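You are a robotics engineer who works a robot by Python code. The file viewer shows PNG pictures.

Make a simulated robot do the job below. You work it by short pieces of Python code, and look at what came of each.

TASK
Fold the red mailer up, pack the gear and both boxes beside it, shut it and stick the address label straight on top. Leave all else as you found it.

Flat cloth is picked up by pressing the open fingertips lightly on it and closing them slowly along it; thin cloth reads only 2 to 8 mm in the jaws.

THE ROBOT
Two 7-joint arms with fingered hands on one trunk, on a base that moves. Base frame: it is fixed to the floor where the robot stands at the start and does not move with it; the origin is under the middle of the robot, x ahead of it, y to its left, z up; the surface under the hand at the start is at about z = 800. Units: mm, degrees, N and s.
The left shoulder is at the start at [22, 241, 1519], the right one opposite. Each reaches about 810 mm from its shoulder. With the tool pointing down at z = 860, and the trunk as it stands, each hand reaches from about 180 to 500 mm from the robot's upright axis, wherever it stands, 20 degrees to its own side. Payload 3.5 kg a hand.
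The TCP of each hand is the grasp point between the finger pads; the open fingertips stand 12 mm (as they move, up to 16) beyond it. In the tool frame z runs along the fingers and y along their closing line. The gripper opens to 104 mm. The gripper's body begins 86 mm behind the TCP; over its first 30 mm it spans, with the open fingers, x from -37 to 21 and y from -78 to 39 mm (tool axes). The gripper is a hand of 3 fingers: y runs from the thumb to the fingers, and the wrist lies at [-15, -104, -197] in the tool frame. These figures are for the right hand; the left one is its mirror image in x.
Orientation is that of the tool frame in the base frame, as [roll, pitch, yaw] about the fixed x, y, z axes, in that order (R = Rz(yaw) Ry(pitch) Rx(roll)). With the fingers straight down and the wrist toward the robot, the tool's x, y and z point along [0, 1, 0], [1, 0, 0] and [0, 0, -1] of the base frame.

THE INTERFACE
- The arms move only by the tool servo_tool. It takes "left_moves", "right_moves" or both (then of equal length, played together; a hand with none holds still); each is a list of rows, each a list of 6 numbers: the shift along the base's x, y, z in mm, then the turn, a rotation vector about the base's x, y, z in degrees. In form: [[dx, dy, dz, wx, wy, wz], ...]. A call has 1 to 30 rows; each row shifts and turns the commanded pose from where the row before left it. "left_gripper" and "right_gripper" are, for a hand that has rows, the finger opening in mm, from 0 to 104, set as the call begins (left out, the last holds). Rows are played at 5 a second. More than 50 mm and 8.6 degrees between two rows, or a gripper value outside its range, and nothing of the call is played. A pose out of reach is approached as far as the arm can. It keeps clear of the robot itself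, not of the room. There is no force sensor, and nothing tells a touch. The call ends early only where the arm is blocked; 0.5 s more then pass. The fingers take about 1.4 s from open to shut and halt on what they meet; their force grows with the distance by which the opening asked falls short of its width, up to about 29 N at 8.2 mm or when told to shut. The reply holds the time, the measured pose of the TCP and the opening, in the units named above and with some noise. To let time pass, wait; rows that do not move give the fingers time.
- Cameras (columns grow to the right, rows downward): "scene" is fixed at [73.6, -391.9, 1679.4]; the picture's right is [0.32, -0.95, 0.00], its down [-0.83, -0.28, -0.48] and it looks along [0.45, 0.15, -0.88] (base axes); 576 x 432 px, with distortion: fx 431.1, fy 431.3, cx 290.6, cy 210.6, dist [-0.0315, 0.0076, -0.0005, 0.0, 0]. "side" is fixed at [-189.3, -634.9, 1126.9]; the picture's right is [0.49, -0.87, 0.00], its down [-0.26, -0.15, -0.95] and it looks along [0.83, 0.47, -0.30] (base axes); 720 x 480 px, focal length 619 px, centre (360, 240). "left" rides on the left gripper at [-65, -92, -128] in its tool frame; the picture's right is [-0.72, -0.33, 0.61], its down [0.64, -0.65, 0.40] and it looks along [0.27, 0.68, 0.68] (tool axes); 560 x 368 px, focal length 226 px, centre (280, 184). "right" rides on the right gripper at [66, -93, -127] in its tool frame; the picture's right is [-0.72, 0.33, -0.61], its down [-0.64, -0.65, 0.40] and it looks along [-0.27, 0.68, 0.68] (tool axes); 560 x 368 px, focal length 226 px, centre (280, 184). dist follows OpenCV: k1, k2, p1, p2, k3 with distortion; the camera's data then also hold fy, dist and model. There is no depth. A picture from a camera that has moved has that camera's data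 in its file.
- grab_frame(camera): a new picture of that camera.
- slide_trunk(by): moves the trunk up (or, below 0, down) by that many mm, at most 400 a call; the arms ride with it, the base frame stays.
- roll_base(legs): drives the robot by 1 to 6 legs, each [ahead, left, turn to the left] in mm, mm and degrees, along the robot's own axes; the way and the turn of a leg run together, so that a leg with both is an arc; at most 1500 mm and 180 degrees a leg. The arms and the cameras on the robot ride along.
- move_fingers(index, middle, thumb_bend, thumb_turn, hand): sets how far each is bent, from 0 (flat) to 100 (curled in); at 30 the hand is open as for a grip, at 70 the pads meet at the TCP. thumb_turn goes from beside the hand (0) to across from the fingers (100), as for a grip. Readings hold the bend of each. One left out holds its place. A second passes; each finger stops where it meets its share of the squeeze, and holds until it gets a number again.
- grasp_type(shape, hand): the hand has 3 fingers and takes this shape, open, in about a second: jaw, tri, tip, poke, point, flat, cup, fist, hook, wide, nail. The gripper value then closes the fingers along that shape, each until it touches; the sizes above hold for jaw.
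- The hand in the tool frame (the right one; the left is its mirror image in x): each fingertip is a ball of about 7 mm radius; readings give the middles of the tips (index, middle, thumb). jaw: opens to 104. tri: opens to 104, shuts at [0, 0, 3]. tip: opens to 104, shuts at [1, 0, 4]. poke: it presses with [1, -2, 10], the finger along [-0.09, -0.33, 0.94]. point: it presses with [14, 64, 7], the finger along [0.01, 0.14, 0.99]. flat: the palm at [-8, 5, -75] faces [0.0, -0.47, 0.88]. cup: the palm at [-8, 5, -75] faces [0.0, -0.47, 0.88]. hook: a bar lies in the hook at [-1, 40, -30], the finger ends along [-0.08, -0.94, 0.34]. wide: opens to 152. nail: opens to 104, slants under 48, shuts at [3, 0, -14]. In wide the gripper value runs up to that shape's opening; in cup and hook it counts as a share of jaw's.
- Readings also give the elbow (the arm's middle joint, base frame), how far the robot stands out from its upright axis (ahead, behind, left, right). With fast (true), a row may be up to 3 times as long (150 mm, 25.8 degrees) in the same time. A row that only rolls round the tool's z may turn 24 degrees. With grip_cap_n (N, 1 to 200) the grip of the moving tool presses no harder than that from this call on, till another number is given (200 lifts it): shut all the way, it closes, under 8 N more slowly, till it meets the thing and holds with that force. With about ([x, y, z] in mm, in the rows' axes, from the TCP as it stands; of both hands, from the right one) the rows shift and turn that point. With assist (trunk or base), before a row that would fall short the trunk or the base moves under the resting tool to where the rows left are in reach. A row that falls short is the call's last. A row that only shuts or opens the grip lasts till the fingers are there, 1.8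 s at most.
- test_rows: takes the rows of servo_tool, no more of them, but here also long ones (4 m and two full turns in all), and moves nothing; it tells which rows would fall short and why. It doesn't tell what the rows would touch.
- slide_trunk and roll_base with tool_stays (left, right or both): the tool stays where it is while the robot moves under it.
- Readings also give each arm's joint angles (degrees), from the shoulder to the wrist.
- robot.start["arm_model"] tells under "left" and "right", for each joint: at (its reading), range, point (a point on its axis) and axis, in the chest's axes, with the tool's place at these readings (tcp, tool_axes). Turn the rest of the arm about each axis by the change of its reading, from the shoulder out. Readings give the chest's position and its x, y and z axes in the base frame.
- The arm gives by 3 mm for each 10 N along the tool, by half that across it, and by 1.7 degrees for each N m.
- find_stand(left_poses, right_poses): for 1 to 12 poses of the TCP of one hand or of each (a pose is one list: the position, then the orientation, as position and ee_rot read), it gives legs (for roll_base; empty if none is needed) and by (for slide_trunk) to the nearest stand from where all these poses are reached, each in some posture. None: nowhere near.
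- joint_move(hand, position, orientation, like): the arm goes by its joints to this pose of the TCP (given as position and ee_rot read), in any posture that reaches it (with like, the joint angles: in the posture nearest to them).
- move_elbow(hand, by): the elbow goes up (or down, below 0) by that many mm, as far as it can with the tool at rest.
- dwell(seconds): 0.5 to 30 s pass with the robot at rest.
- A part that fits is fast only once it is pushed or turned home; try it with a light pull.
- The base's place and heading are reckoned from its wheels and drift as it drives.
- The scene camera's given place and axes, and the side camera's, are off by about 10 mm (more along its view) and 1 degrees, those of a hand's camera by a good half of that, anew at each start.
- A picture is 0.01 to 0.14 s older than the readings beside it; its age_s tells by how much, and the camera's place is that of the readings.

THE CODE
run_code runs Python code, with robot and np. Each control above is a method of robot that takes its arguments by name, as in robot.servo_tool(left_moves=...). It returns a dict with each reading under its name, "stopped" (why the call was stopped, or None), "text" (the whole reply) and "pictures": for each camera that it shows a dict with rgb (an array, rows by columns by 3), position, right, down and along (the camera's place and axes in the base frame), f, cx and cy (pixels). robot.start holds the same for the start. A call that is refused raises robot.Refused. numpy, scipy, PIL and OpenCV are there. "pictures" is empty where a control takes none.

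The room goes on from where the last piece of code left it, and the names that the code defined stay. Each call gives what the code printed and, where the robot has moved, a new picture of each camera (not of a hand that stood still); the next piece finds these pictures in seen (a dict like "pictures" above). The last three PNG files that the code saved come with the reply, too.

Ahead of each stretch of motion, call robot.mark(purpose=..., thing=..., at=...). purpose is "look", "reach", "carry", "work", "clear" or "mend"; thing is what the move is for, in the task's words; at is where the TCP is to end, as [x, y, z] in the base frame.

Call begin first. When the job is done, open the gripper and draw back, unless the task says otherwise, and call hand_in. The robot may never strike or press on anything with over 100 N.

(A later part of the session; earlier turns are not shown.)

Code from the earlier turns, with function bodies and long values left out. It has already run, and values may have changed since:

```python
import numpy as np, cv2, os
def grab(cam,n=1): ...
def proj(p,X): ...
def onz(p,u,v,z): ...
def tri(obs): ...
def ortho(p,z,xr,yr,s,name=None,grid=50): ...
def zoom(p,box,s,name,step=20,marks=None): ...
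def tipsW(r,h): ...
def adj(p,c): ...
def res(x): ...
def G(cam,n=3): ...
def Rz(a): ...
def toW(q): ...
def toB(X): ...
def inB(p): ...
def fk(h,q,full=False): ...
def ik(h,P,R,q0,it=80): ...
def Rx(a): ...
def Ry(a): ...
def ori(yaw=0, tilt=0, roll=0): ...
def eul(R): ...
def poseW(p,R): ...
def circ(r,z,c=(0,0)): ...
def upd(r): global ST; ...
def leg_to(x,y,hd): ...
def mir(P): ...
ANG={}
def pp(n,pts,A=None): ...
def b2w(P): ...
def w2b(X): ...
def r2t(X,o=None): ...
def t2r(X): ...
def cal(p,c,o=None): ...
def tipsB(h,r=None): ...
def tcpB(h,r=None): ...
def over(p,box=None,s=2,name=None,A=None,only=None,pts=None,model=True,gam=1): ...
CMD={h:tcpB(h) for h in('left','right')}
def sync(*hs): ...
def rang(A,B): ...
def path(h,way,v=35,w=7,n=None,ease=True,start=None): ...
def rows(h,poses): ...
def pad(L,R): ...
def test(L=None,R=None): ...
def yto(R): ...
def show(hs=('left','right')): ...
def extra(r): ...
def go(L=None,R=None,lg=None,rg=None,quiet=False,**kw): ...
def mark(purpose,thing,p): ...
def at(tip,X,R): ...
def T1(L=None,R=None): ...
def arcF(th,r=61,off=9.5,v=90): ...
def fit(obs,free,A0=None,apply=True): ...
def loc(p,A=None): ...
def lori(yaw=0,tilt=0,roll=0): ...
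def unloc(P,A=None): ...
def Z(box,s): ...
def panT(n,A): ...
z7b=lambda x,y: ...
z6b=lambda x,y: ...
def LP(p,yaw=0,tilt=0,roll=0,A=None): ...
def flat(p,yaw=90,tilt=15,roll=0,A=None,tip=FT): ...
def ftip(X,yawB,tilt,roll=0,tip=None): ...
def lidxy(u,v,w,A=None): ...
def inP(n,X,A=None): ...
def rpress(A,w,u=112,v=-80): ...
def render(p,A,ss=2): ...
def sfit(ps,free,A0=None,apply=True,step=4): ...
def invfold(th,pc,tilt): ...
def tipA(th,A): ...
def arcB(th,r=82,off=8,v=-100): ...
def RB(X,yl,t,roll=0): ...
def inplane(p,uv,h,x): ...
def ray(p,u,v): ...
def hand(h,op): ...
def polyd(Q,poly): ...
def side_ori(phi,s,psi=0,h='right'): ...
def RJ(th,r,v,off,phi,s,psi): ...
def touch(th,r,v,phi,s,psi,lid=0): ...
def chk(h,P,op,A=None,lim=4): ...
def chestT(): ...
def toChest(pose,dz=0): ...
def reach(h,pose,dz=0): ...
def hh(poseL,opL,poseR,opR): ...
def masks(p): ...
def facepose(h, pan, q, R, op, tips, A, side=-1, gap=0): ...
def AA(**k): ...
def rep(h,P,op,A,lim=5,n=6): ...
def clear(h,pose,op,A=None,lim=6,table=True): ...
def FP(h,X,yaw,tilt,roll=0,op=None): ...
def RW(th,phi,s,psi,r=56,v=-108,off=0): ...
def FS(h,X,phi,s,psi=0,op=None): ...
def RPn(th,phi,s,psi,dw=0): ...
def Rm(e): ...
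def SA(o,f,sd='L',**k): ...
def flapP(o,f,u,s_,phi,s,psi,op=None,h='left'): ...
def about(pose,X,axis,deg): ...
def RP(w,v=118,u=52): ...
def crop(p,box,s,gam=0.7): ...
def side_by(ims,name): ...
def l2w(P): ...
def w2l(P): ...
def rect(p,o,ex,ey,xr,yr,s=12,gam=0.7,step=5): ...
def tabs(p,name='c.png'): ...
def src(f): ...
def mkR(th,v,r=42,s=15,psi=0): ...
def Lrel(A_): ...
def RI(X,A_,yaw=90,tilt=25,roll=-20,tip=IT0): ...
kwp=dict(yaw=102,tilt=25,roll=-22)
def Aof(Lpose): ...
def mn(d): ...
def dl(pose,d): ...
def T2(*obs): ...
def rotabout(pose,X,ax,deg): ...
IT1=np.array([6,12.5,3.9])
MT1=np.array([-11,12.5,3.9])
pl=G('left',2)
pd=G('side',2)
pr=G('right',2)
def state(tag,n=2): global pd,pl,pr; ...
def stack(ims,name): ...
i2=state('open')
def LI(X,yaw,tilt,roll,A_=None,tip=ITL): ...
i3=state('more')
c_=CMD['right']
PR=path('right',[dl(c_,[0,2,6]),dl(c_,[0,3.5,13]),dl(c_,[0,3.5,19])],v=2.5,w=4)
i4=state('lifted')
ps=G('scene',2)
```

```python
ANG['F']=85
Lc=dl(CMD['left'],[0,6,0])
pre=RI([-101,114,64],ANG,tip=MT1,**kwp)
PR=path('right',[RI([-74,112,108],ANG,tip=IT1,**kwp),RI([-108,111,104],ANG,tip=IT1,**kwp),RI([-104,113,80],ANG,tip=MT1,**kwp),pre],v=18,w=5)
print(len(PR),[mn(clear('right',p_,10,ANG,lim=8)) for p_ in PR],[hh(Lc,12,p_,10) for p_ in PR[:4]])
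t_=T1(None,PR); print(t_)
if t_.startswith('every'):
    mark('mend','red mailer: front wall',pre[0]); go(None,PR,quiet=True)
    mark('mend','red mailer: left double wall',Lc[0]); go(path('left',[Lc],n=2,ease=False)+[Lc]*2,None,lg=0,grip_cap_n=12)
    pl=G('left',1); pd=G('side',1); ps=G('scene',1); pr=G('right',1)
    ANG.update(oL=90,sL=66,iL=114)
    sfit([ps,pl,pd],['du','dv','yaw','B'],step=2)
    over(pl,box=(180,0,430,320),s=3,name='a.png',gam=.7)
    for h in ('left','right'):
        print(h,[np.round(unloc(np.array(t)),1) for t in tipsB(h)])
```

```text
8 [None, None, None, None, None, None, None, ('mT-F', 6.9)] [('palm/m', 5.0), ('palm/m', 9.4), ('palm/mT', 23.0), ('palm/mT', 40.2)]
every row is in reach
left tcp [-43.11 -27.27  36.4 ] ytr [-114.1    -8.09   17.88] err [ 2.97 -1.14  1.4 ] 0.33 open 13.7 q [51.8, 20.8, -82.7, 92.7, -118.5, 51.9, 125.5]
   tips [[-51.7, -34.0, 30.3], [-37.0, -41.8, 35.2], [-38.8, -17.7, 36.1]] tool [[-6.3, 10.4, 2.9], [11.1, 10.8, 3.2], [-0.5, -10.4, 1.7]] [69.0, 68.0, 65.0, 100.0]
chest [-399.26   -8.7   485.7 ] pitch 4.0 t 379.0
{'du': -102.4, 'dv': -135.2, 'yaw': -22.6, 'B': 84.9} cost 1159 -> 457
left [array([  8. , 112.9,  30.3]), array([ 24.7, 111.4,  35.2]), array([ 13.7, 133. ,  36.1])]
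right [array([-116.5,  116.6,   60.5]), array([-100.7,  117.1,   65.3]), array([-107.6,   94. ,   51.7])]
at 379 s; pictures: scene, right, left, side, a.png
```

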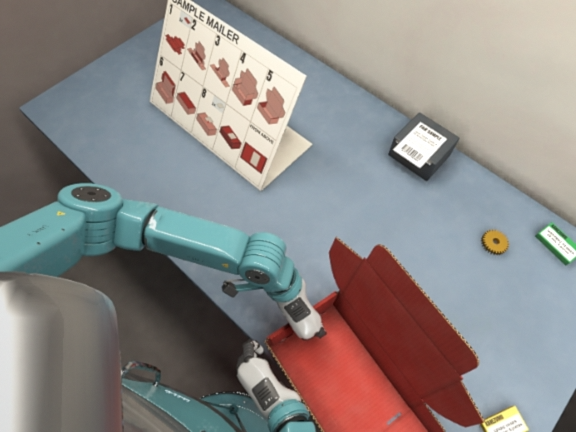

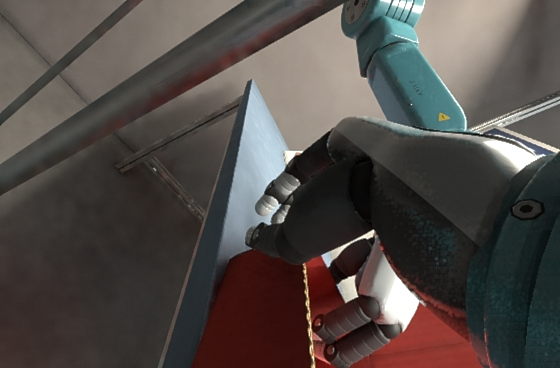

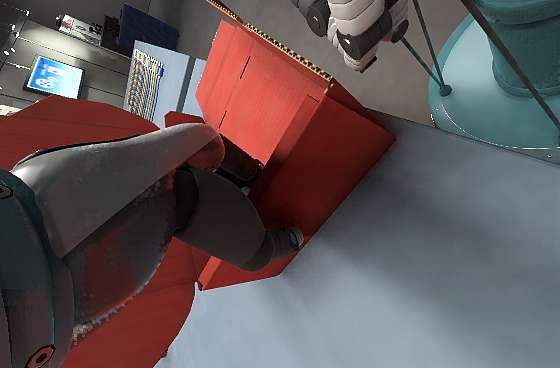

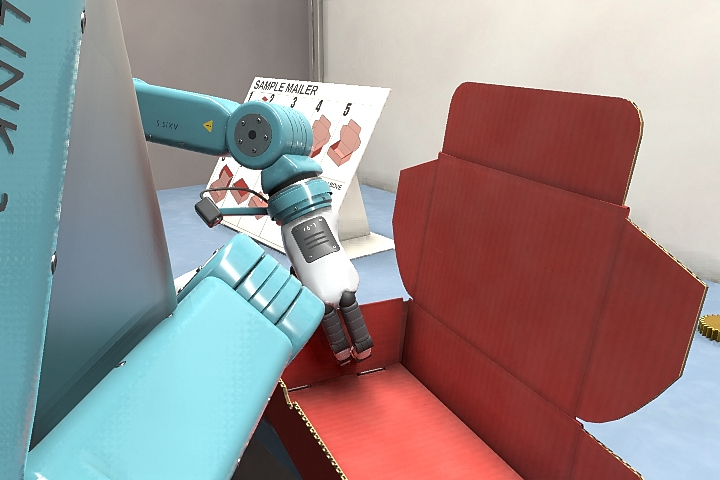

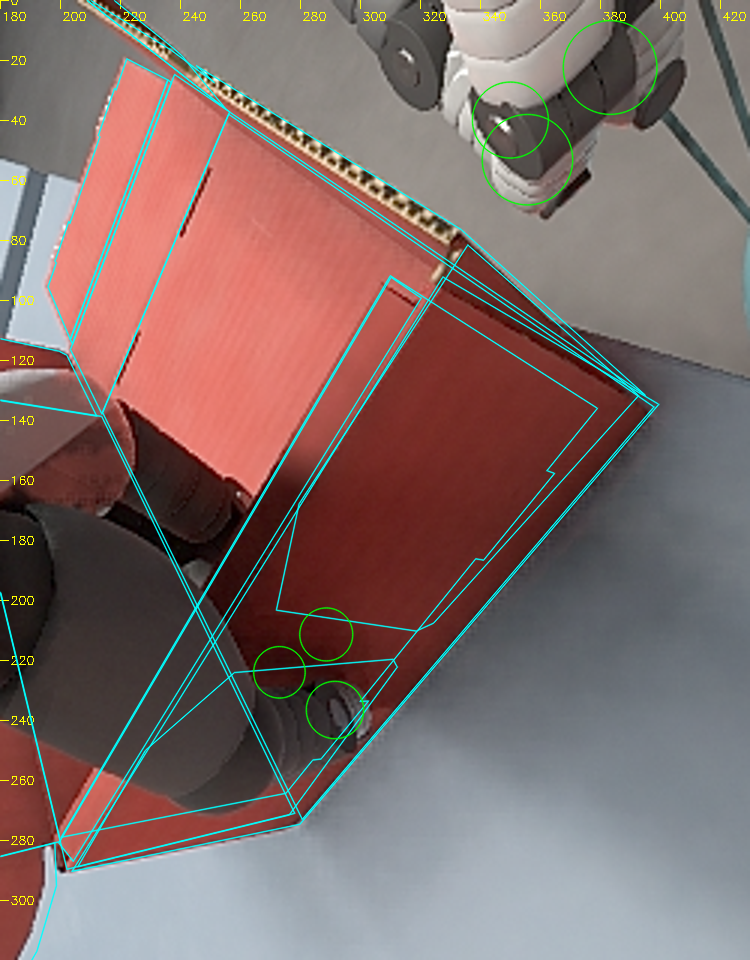

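```python
push=RI([-82.5,115,63],ANG,tip=MT1,**kwp)
PP=path('right',[push],v=5,w=4)
B0=84.5
pin_=mkR(B0,-165,r=46,s=14); pre=mkR(B0,-222,r=58,s=16)
PR=path('right',[RI([-100,108,72],ANG,tip=MT1,**kwp),RI([-100,70,110],ANG,tip=MT1,**kwp),LP([-35,-60,112],85,25,-8),(loc([25,-205,95]),side_ori(86,48,5)),(loc([72,-234,68]),side_ori(B0,22,0)),pre,pin_],v=40,w=7.8,start=push)
t_=T1(None,PR[:30]); print(len(PR),t_)
c1=[mn(clear('right',p_,32,AA(F=90),lim=8)) for p_ in PR]; print(c1)
```

```text
27 every row is in reach
[None, None, None, None, None, None, None, None, None, None, None, None, None, None, None, None, None, None, None, None, None, None, None, None, None, None, None]
at 379 s; pictures: scene, side
```

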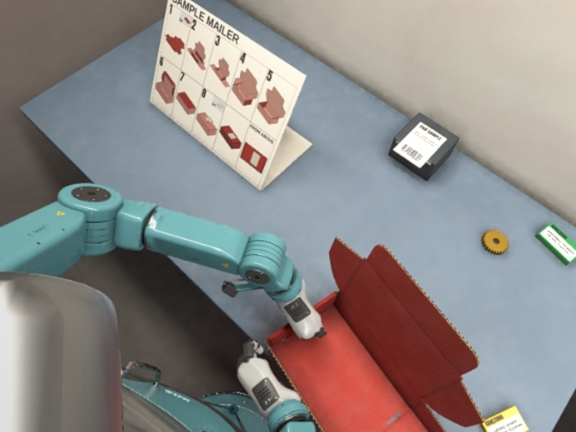

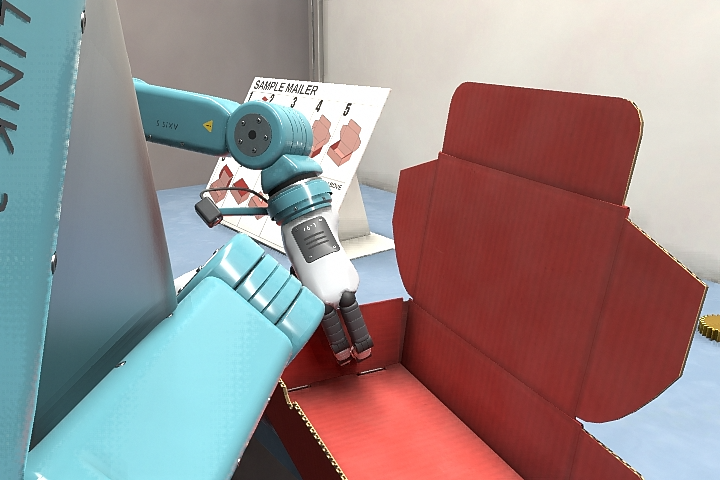

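```python
mark('work','red mailer: front wall',push[0]); go(None,PP,quiet=True)
mark('mend','red mailer: back wall',pin_[0]); go(None,PR,rg=32)
pl=G('left',1); pd=G('side',1); ps=G('scene',1); pr=G('right',1)
ANG['F']=90
sfit([ps,pl,pd,pr],['du','dv','yaw','B'],step=2)
over(pl,box=(180,0,430,320),s=3,name='a.png',gam=.7); over(pr,s=2,name='b.png',gam=.7)
for h in ('left','right'):
    print(h,[np.round(unloc(np.array(t)),1) for t in tipsB(h)])
```

```text
right tcp [ -87.75 -316.5    45.7 ] ytr [-23.67  -5.39  75.77] err [ 0.03  3.44 -1.09] 0.29 open 31.5 q [-23.7, 18.8, 19.2, 86.7, 118.6, -47.7, -22.6]
   tips [[-64.2, -320.9, 48.6], [-66.2, -324.8, 31.6], [-108.5, -303.6, 47.0]] tool [[6.3, 22.9, 4.0], [-11.3, 24.3, 3.9], [-0.1, -24.2, 3.6]] [58.0, 57.0, 58.0, 100.0]
chest [-399.15   -9.19  485.7 ] pitch 4.0 t 386.6
{'du': -101.4, 'dv': -134.3, 'yaw': -22.8, 'B': 85.1} cost 1143 -> 826
left [array([  7.2, 113.1,  30.7]), array([ 24.1, 111.2,  34.3]), array([ 12.6, 132. ,  36.3])]
right [array([ 106.5, -157.6,   48.6]), array([ 106.2, -162. ,   31.6]), array([  59. , -158.8,   47. ])]
at 387 s; pictures: scene, right, left, side, a.png, b.png
```

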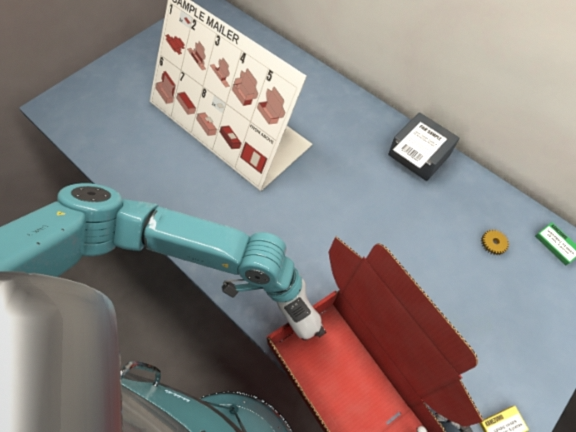

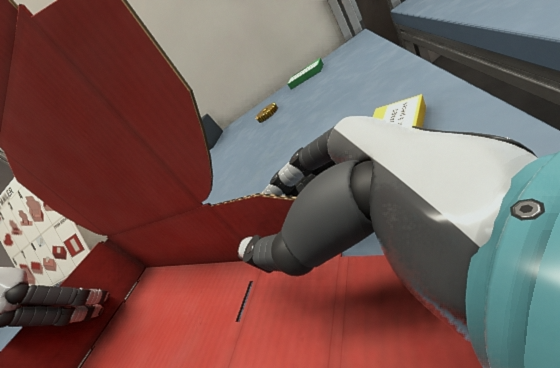

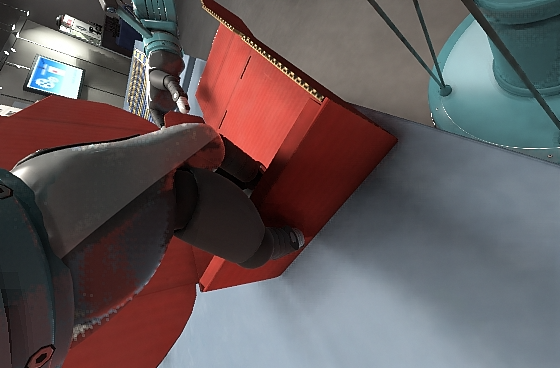

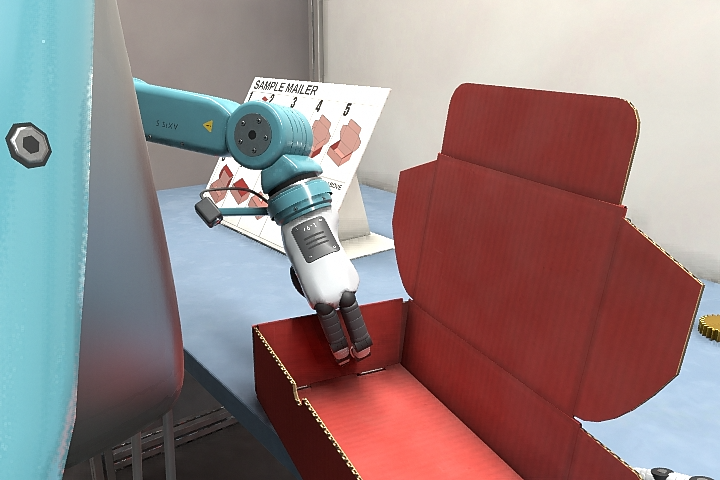

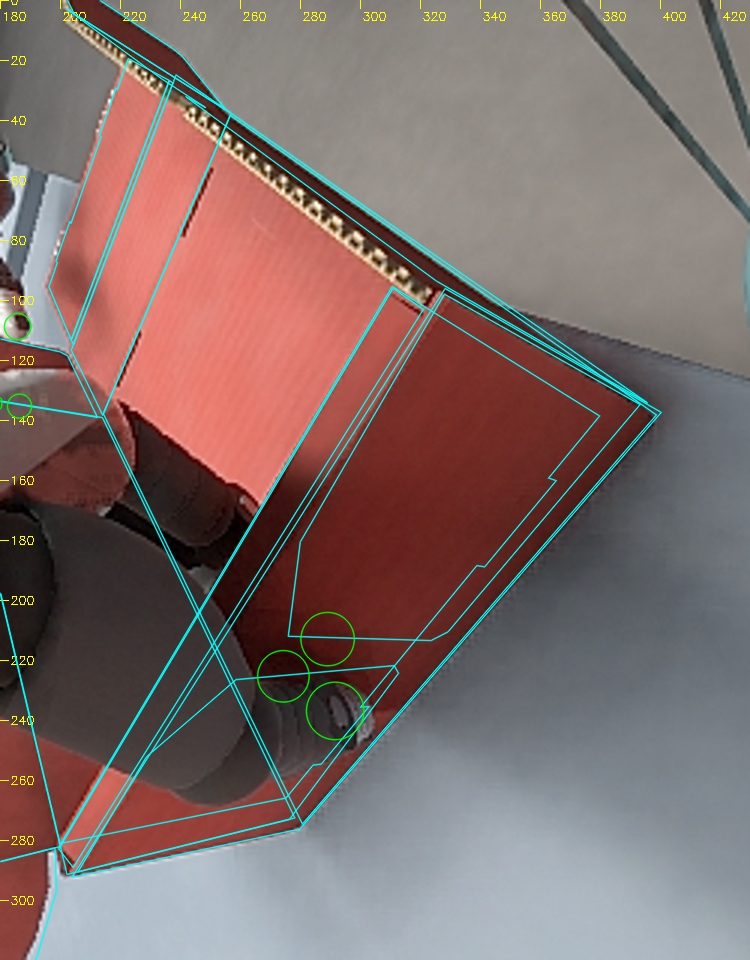

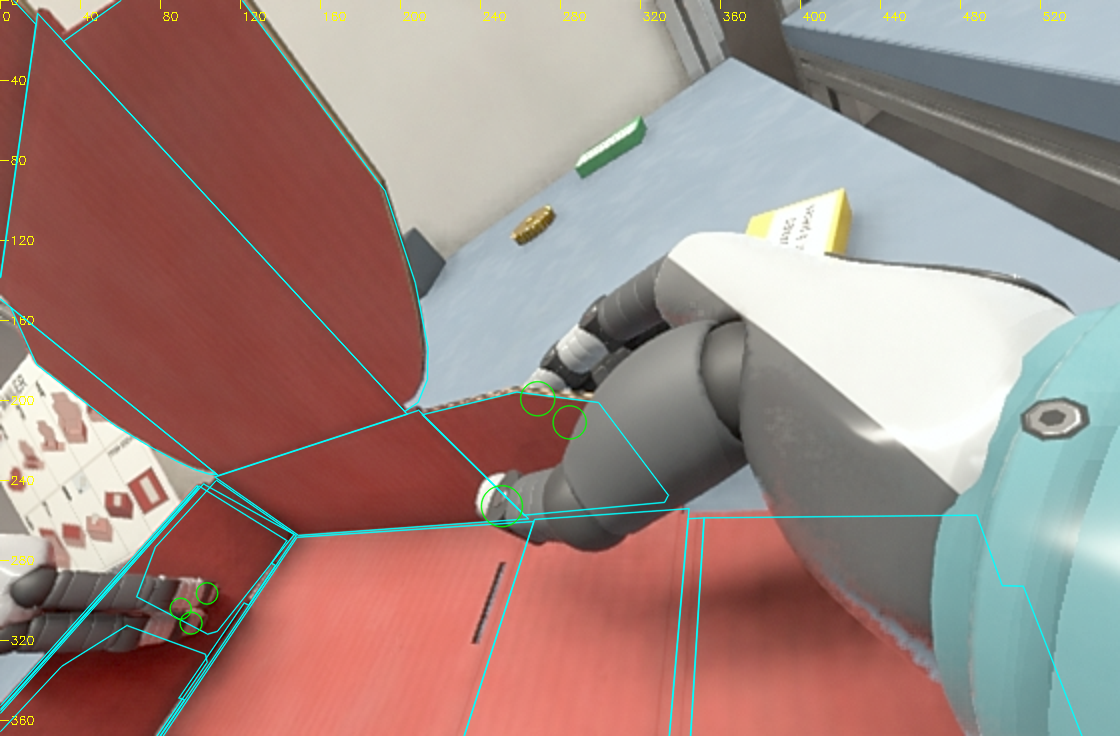

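```python
mark('work','red mailer: back wall',pin_[0])
go(None,[pin_],rg=0,quiet=True)
upd(robot.servo_tool(left_moves=[[0]*6],grip_cap_n=2))
Xh=loc([80,0,1]); axv=Rz(ANG['yaw'])@np.array([0,1.,0])
PR=[rotabout(CMD['right'],Xh,axv,-d_) for d_ in (2,4.5,7,8.5)]
go(None,PR); show(('left',))
pl=G('left',1); pd=G('side',1); ps=G('scene',1); pr=G('right',1)
ANG['B']=89; ANG['lid']=-2.3
sfit([ps,pl,pd,pr],['du','dv','yaw','B'],step=2)
over(pl,box=(180,0,430,320),s=3,name='a.png',gam=.7); over(pd,s=2,name='b.png',gam=.7)
for h in ('left','right'):
    print(h,[np.round(unloc(np.array(t)),1) for t in tipsB(h)])
```

```text
right tcp [ -94.7  -316.18   47.  ] ytr [-23.92   3.16  76.15] err [-0.64  1.12  0.06] 0.05 open 0.0 q [-22.6, 14.1, 23.2, 83.8, 121.8, -53.6, -35.2]
   tips [[-87.5, -314.6, 52.4], [-90.2, -315.8, 38.4], [-99.3, -311.7, 46.7]] tool [[6.0, 6.2, 3.0], [-8.0, 3.5, 4.2], [0.6, -6.0, 2.2]] [70.0, 71.0, 70.0, 100.0]
chest [-399.07   -9.07  485.7 ] pitch 4.0 t 390.6
left tcp [-43.19 -27.39  36.5 ] ytr [-114.11   -8.1    17.78] err [ 2.9  -1.26  1.5 ] 0.37 open 7.5 q [51.7, 20.8, -82.7, 92.7, -118.5, 51.9, 125.4]
   tips [[-51.3, -33.2, 28.9], [-36.3, -41.1, 34.1], [-36.1, -17.0, 36.2]] tool [[-6.7, 9.6, 4.5], [11.0, 9.9, 4.6], [1.5, -12.2, 2.6]] [68.0, 68.0, 67.0, 100.0]
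chest [-399.07   -9.07  485.7 ] pitch 4.0 t 390.6
{'du': -104.0, 'dv': -131.4, 'yaw': -24.4, 'B': 84.5} cost 8493 -> 1407
left [array([  7.3, 111.2,  28.9]), array([ 24.2, 110.3,  34.1]), array([ 14.4, 132.2,  36.2])]
right [array([  90.8, -160. ,   52.4]), array([  88.9, -162.2,   38.4]), array([  78.9, -162.1,   46.7])]
at 391 s; pictures: scene, right, side, a.png, b.png
```

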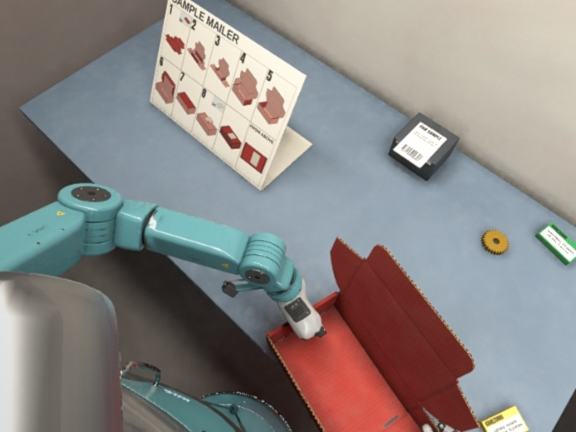

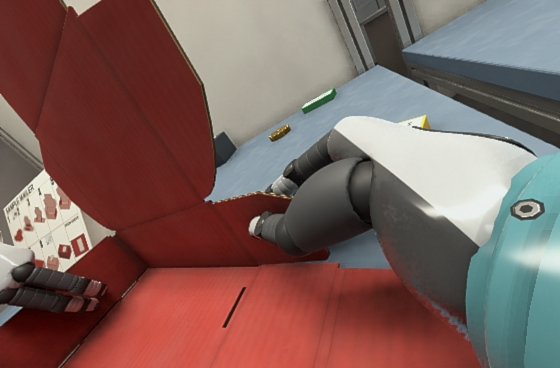

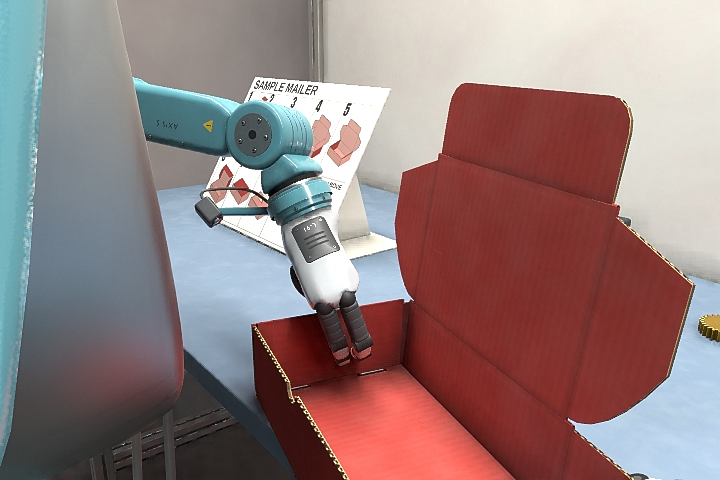

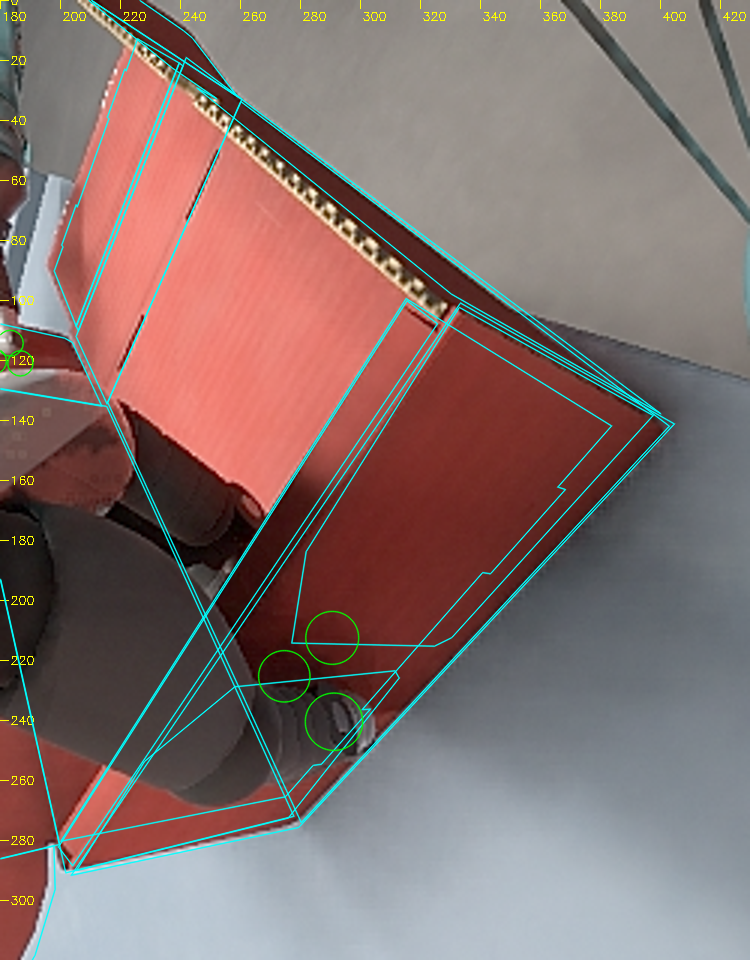

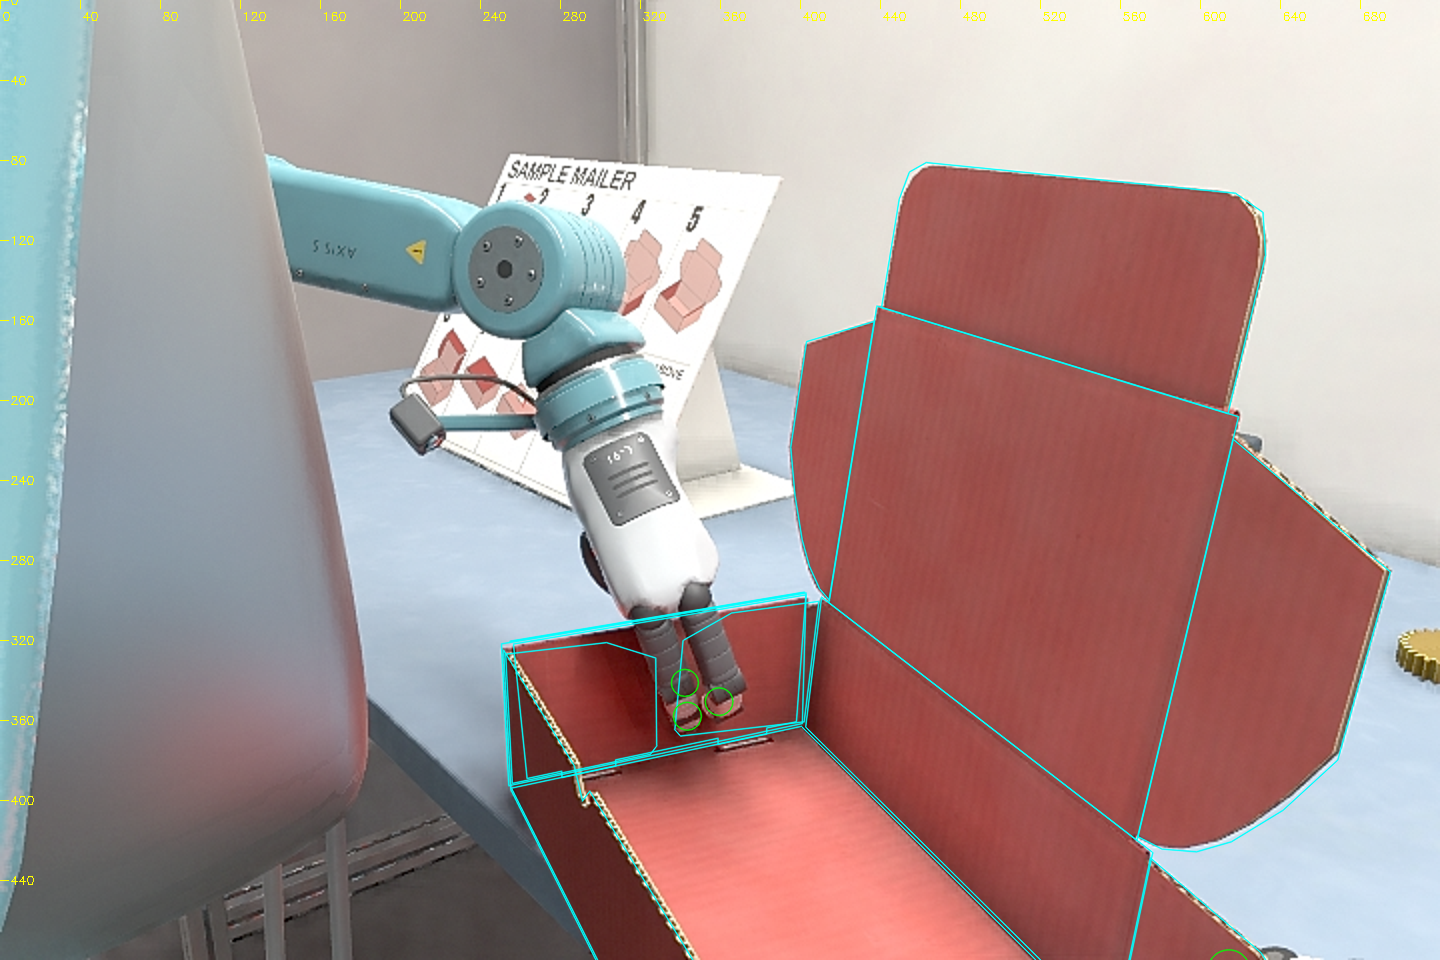

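```python
mark('work','red mailer: back wall',CMD['right'][0])
upd(robot.servo_tool(left_moves=[[0]*6],left_gripper=12))
Xh=loc([80,0,1]); axv=Rz(ANG['yaw'])@np.array([0,1.,0])
PR=[rotabout(CMD['right'],Xh,axv,-d_) for d_ in (2,4.5,7,8)]
print(clear('right',PR[-1],0,AA(B=91),lim=14))
go(None,PR); show(('left',))
pl=G('left',1); pd=G('side',1); ps=G('scene',1); pr=G('right',1)
ANG['B']=89
sfit([ps,pl,pd,pr],['du','dv','yaw','B'],step=2)
over(pl,box=(180,0,430,320),s=3,name='a.png',gam=.7); over(pd,s=2,name='b.png',gam=.7)
for h in ('left','right'):
    print(h,[np.round(unloc(np.array(t)),1) for t in tipsB(h)])
```

```text
{'iT-eBR': -2.5, 'i-eBR': -0.3, 'tT-eBR': 0.3, 'mT-eBR': 0.4, 'm-eBR': 2.6, 't-eBR': 3.5}
right tcp [-100.62 -312.84   48.7 ] ytr [-24.16  11.09  76.25] err [-0.69  1.79  1.38] 0.33 open 0.0 q [-21.0, 10.6, 26.1, 80.5, 124.2, -59.1, -46.0]
   tips [[-93.1, -310.3, 55.4], [-95.2, -314.3, 36.7], [-105.2, -308.3, 49.4]] tool [[6.6, 7.0, 3.9], [-12.3, 3.1, 3.9], [2.3, -5.8, 1.8]] [70.0, 71.0, 70.0, 100.0]
chest [-399.15   -9.19  485.7 ] pitch 4.0 t 392.9
left tcp [-43.28 -27.41  36.6 ] ytr [-114.1    -8.09   17.88] err [ 2.8  -1.28  1.6 ] 0.33 open 11.7 q [51.7, 20.8, -82.7, 92.7, -118.5, 51.9, 125.4]
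   tips [[-52.9, -36.5, 29.1], [-37.5, -43.1, 34.6], [-36.0, -15.5, 35.9]] tool [[-6.6, 13.2, 3.9], [11.0, 12.1, 3.9], [0.9, -13.6, 3.1]] [66.0, 66.0, 66.0, 100.0]
chest [-399.15   -9.19  485.7 ] pitch 4.0 t 392.9
{'du': -104.8, 'dv': -129.0, 'yaw': -25.3, 'B': 86.7} cost 4561 -> 1456
left [array([  7.3, 105.7,  29.1]), array([ 24. , 106.4,  34.6]), array([ 13.6, 132. ,  35.9])]
right [array([  88.1, -158.9,   55.4]), array([  87.9, -163.4,   36.7]), array([  76.3, -162.2,   49.4])]
at 393 s; pictures: scene, right, left, side, a.png, b.png
```

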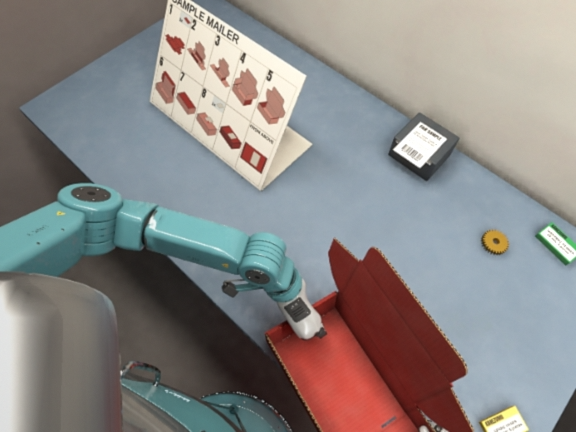

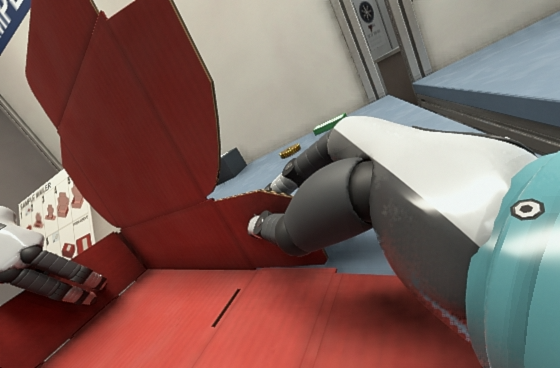

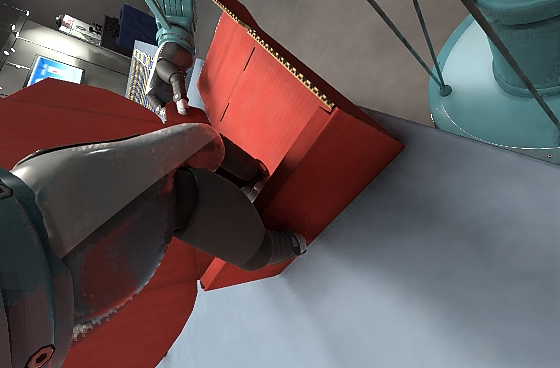

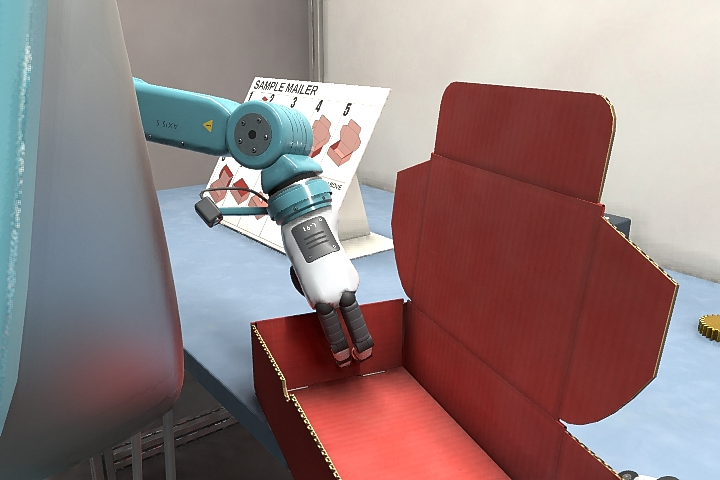

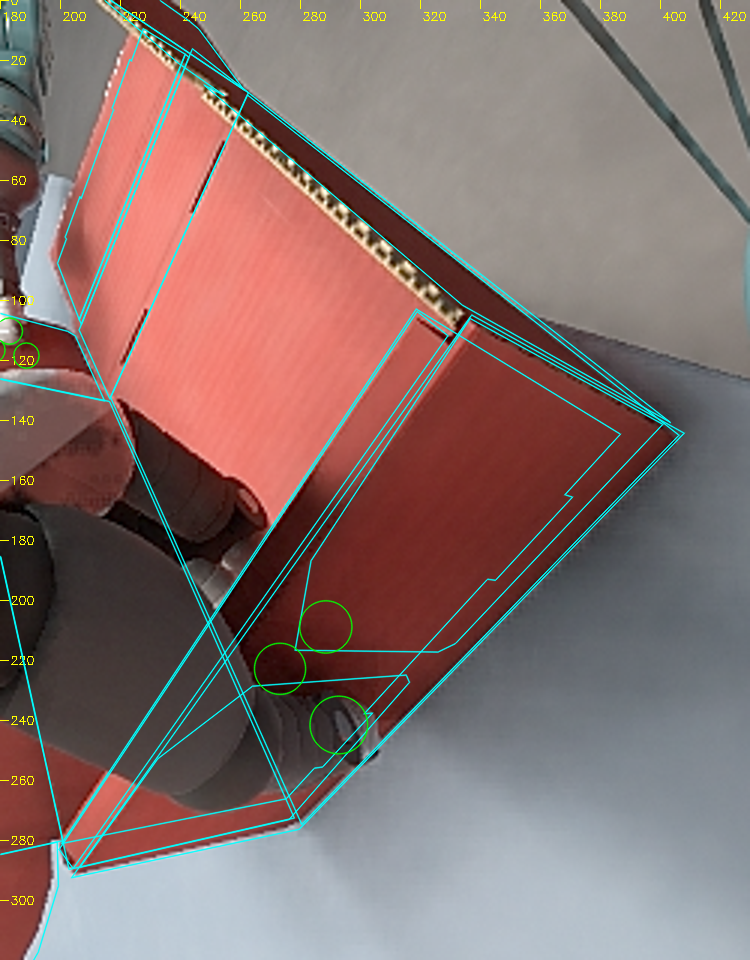

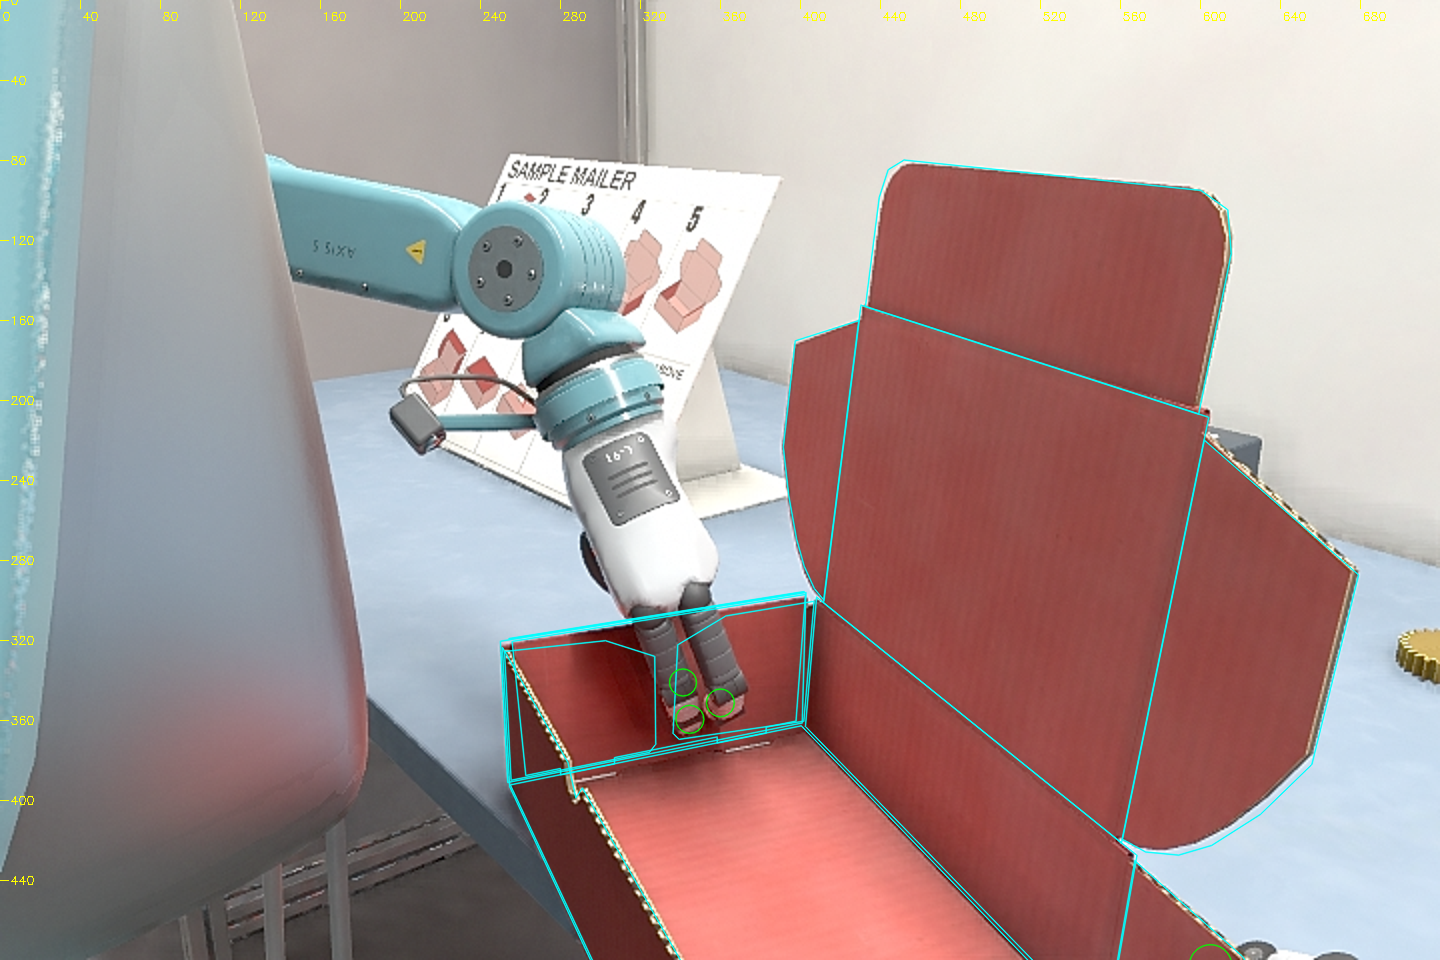

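```python
c_=CMD['right']
PR=[rotabout(dl(c_,[-3*f_,0,-2.5*f_]),Xh,axv,-3*f_) for f_ in (.35,.7,1)]
go(None,PR)
pl=G('left',1); pd=G('side',1); ps=G('scene',1); pr=G('right',1)
ANG['B']=89
sfit([ps,pl,pd,pr],['du','dv','yaw','B'],step=2)
over(pl,box=(180,0,430,320),s=3,name='a.png',gam=.7); over(pd,s=2,name='b.png',gam=.7)
for h in ('left','right'):
    print(h,[np.round(unloc(np.array(t)),1) for t in tipsB(h)])
```

```text
right tcp [-104.65 -311.43   45.3 ] ytr [-24.27  14.01  76.01] err [0.08 0.97 0.72] 0.43 open 0.0 q [-20.6, 9.3, 27.2, 79.1, 125.0, -61.3, -50.3]
   tips [[-97.5, -308.8, 52.3], [-98.9, -313.2, 36.2], [-108.3, -307.0, 46.2]] tool [[6.6, 7.0, 3.9], [-9.8, 3.6, 3.2], [2.7, -4.8, 1.9]] [70.0, 71.0, 70.0, 100.0]
chest [-399.15   -9.19  485.7 ] pitch 4.0 t 394.0
{'du': -106.7, 'dv': -127.1, 'yaw': -26.0, 'B': 89.3} cost 2978 -> 851
left [array([  8.6, 105.1,  29. ]), array([ 25.3, 106. ,  34.4]), array([ 14.8, 132.9,  36.4])]
right [array([  88.1, -159.2,   52.3]), array([  88.7, -163.8,   36.2]), array([  77.5, -162.4,   46.2])]
at 394 s; pictures: scene, right, side, a.png, b.png
```

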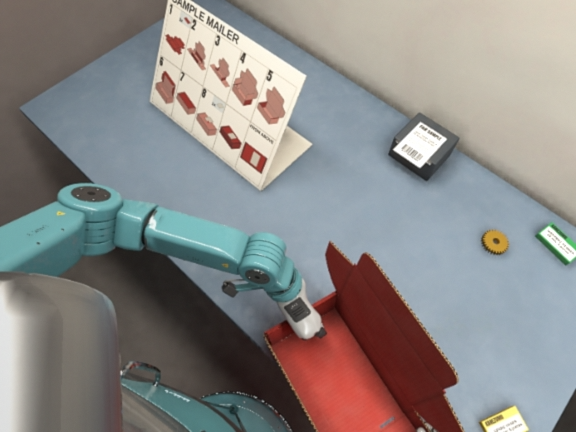

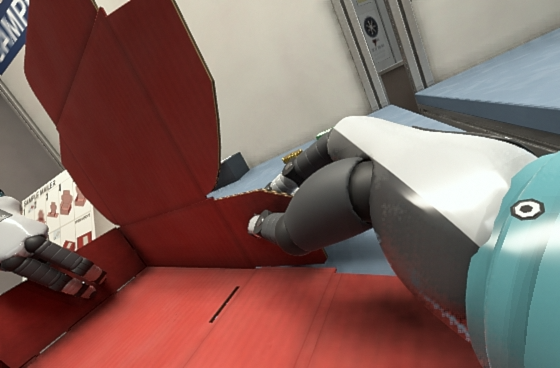

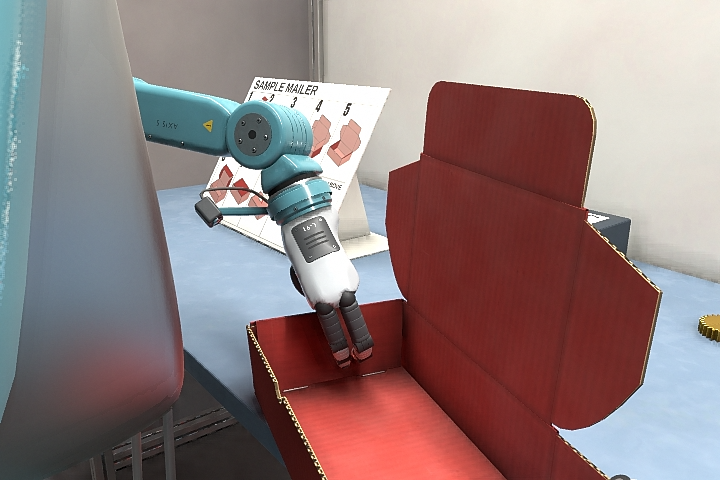

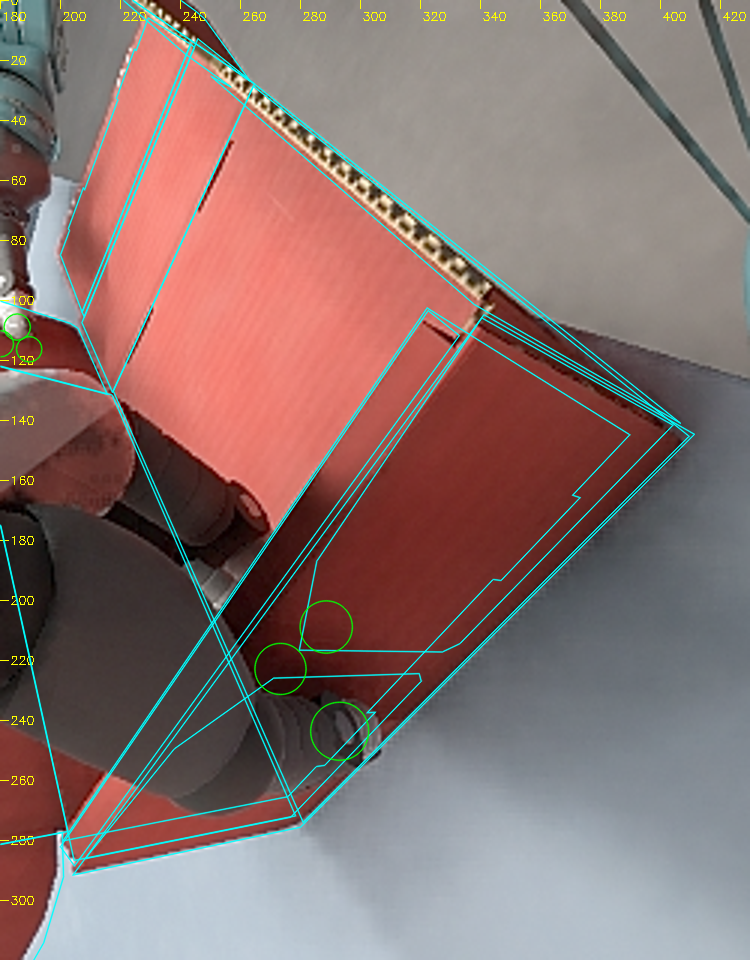

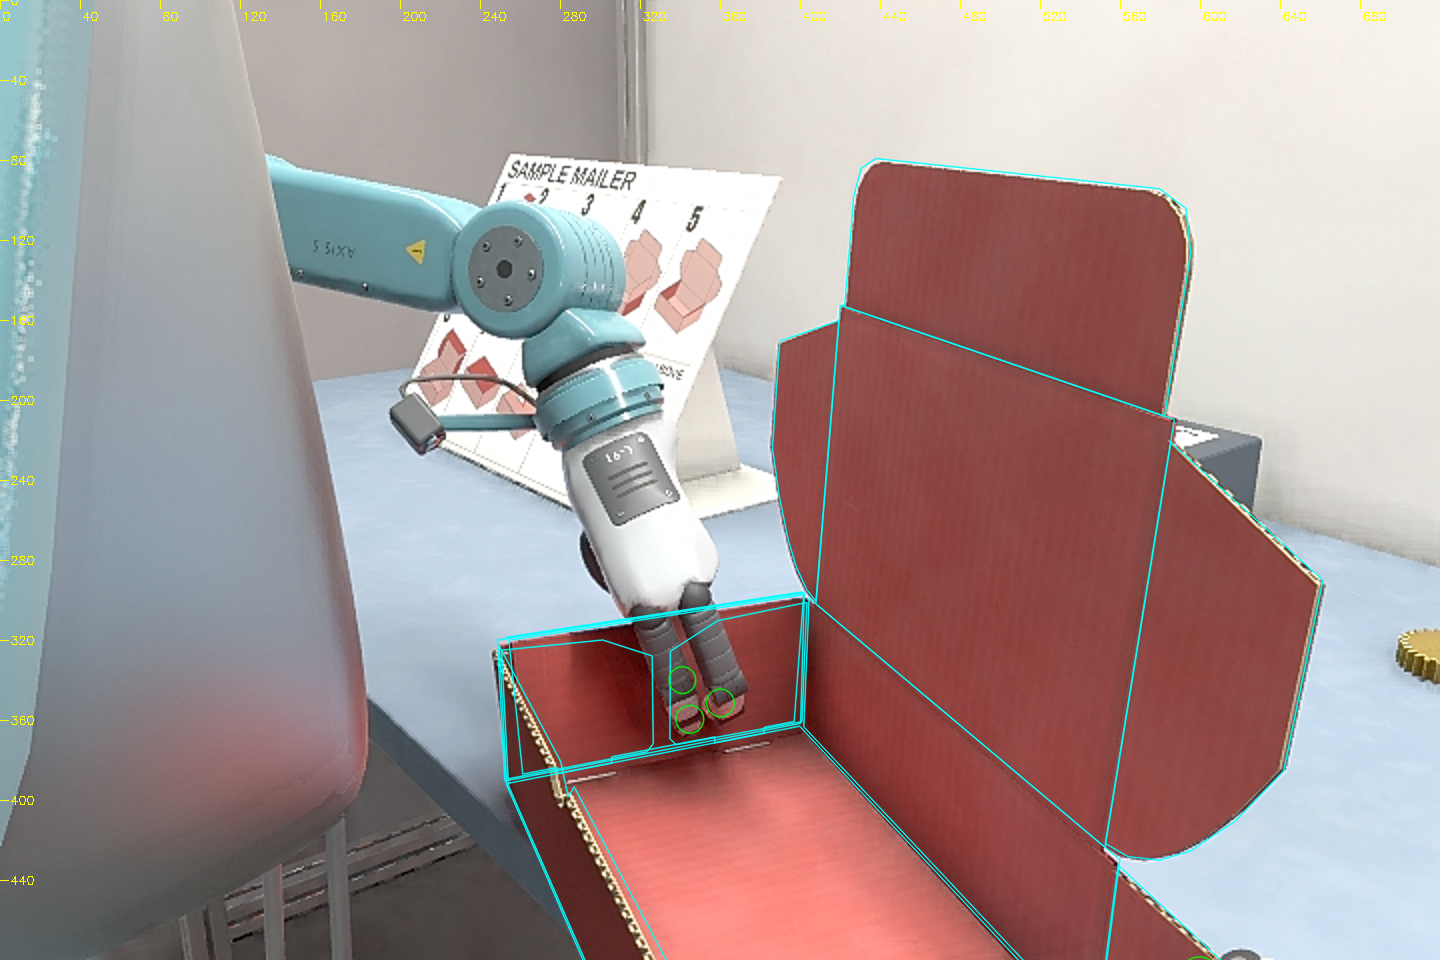

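```python
Lc=dl(CMD['left'],[0,3,0])
mark('work','red mailer: left inner wall',Lc[0])
go([Lc]*4,None,lg=0,grip_cap_n=20)
pd0=G('side',1)
axu=Rz(ANG['yaw'])@np.array([1.,0,0])
PL=[rotabout(dl(Lc,[0,0,-13*f_]),dl(Lc,[0,0,-13*f_])[0],axu,8*f_) for f_ in (.15,.35,.55,.75,.9,1)]
go(PL,None)
pl=G('left',1); pd=G('side',1); pr=G('right',1)
stack([crop(pd0,(270,355,410,400),10),crop(pd,(270,355,410,400),10)],'a.png')
side_by([rect(pl,[77,0,0],[0,1,0],[0,0,1],(108,138),(62,97),s=15),crop(pl,(250,40,410,200),4)],'b.png')
for h in ('left','right'):
    print(h,[np.round(unloc(np.array(t)),1) for t in tipsB(h)])
```

```text
left tcp [-41.51 -24.01  36.4 ] ytr [-114.14   -8.     17.78] err [ 3.26 -0.58  1.4 ] 0.34 open 8.1 q [51.7, 21.1, -82.6, 92.6, -118.0, 51.8, 124.9]
   tips [[-48.5, -30.0, 29.5], [-35.7, -36.8, 36.6], [-36.8, -15.0, 36.3]] tool [[-5.5, 9.2, 4.2], [10.5, 9.2, 1.8], [0.1, -10.0, 1.6]] [70.0, 70.0, 67.0, 100.0]
chest [-399.17   -9.09  485.7 ] pitch 4.0 t 395.1
left tcp [-43.32 -26.8   31.9 ] ytr [-113.96  -15.77   18.63] err [ 1.45 -3.37  9.9 ] 0.5 open 9.3 q [52.7, 17.5, -85.2, 92.8, -127.3, 57.4, 132.0]
   tips [[-48.2, -29.7, 26.9], [-37.0, -36.9, 32.7], [-37.5, -15.5, 33.9]] tool [[-4.2, 5.8, 2.3], [10.2, 6.2, 0.7], [0.2, -12.8, 1.7]] [71.0, 71.0, 65.0, 100.0]
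chest [-400.71   -8.22  486.6 ] pitch 3.9 t 396.7
left [array([  9.8, 113.2,  26.9]), array([ 23. , 111.6,  32.7]), array([ 13.2, 130.7,  33.9])]
right [array([  87.1, -159.2,   52.6]), array([  89.1, -164.9,   33.6]), array([  76.6, -162.4,   46.5])]
at 397 s; pictures: scene, left, side, a.png, b.png
```

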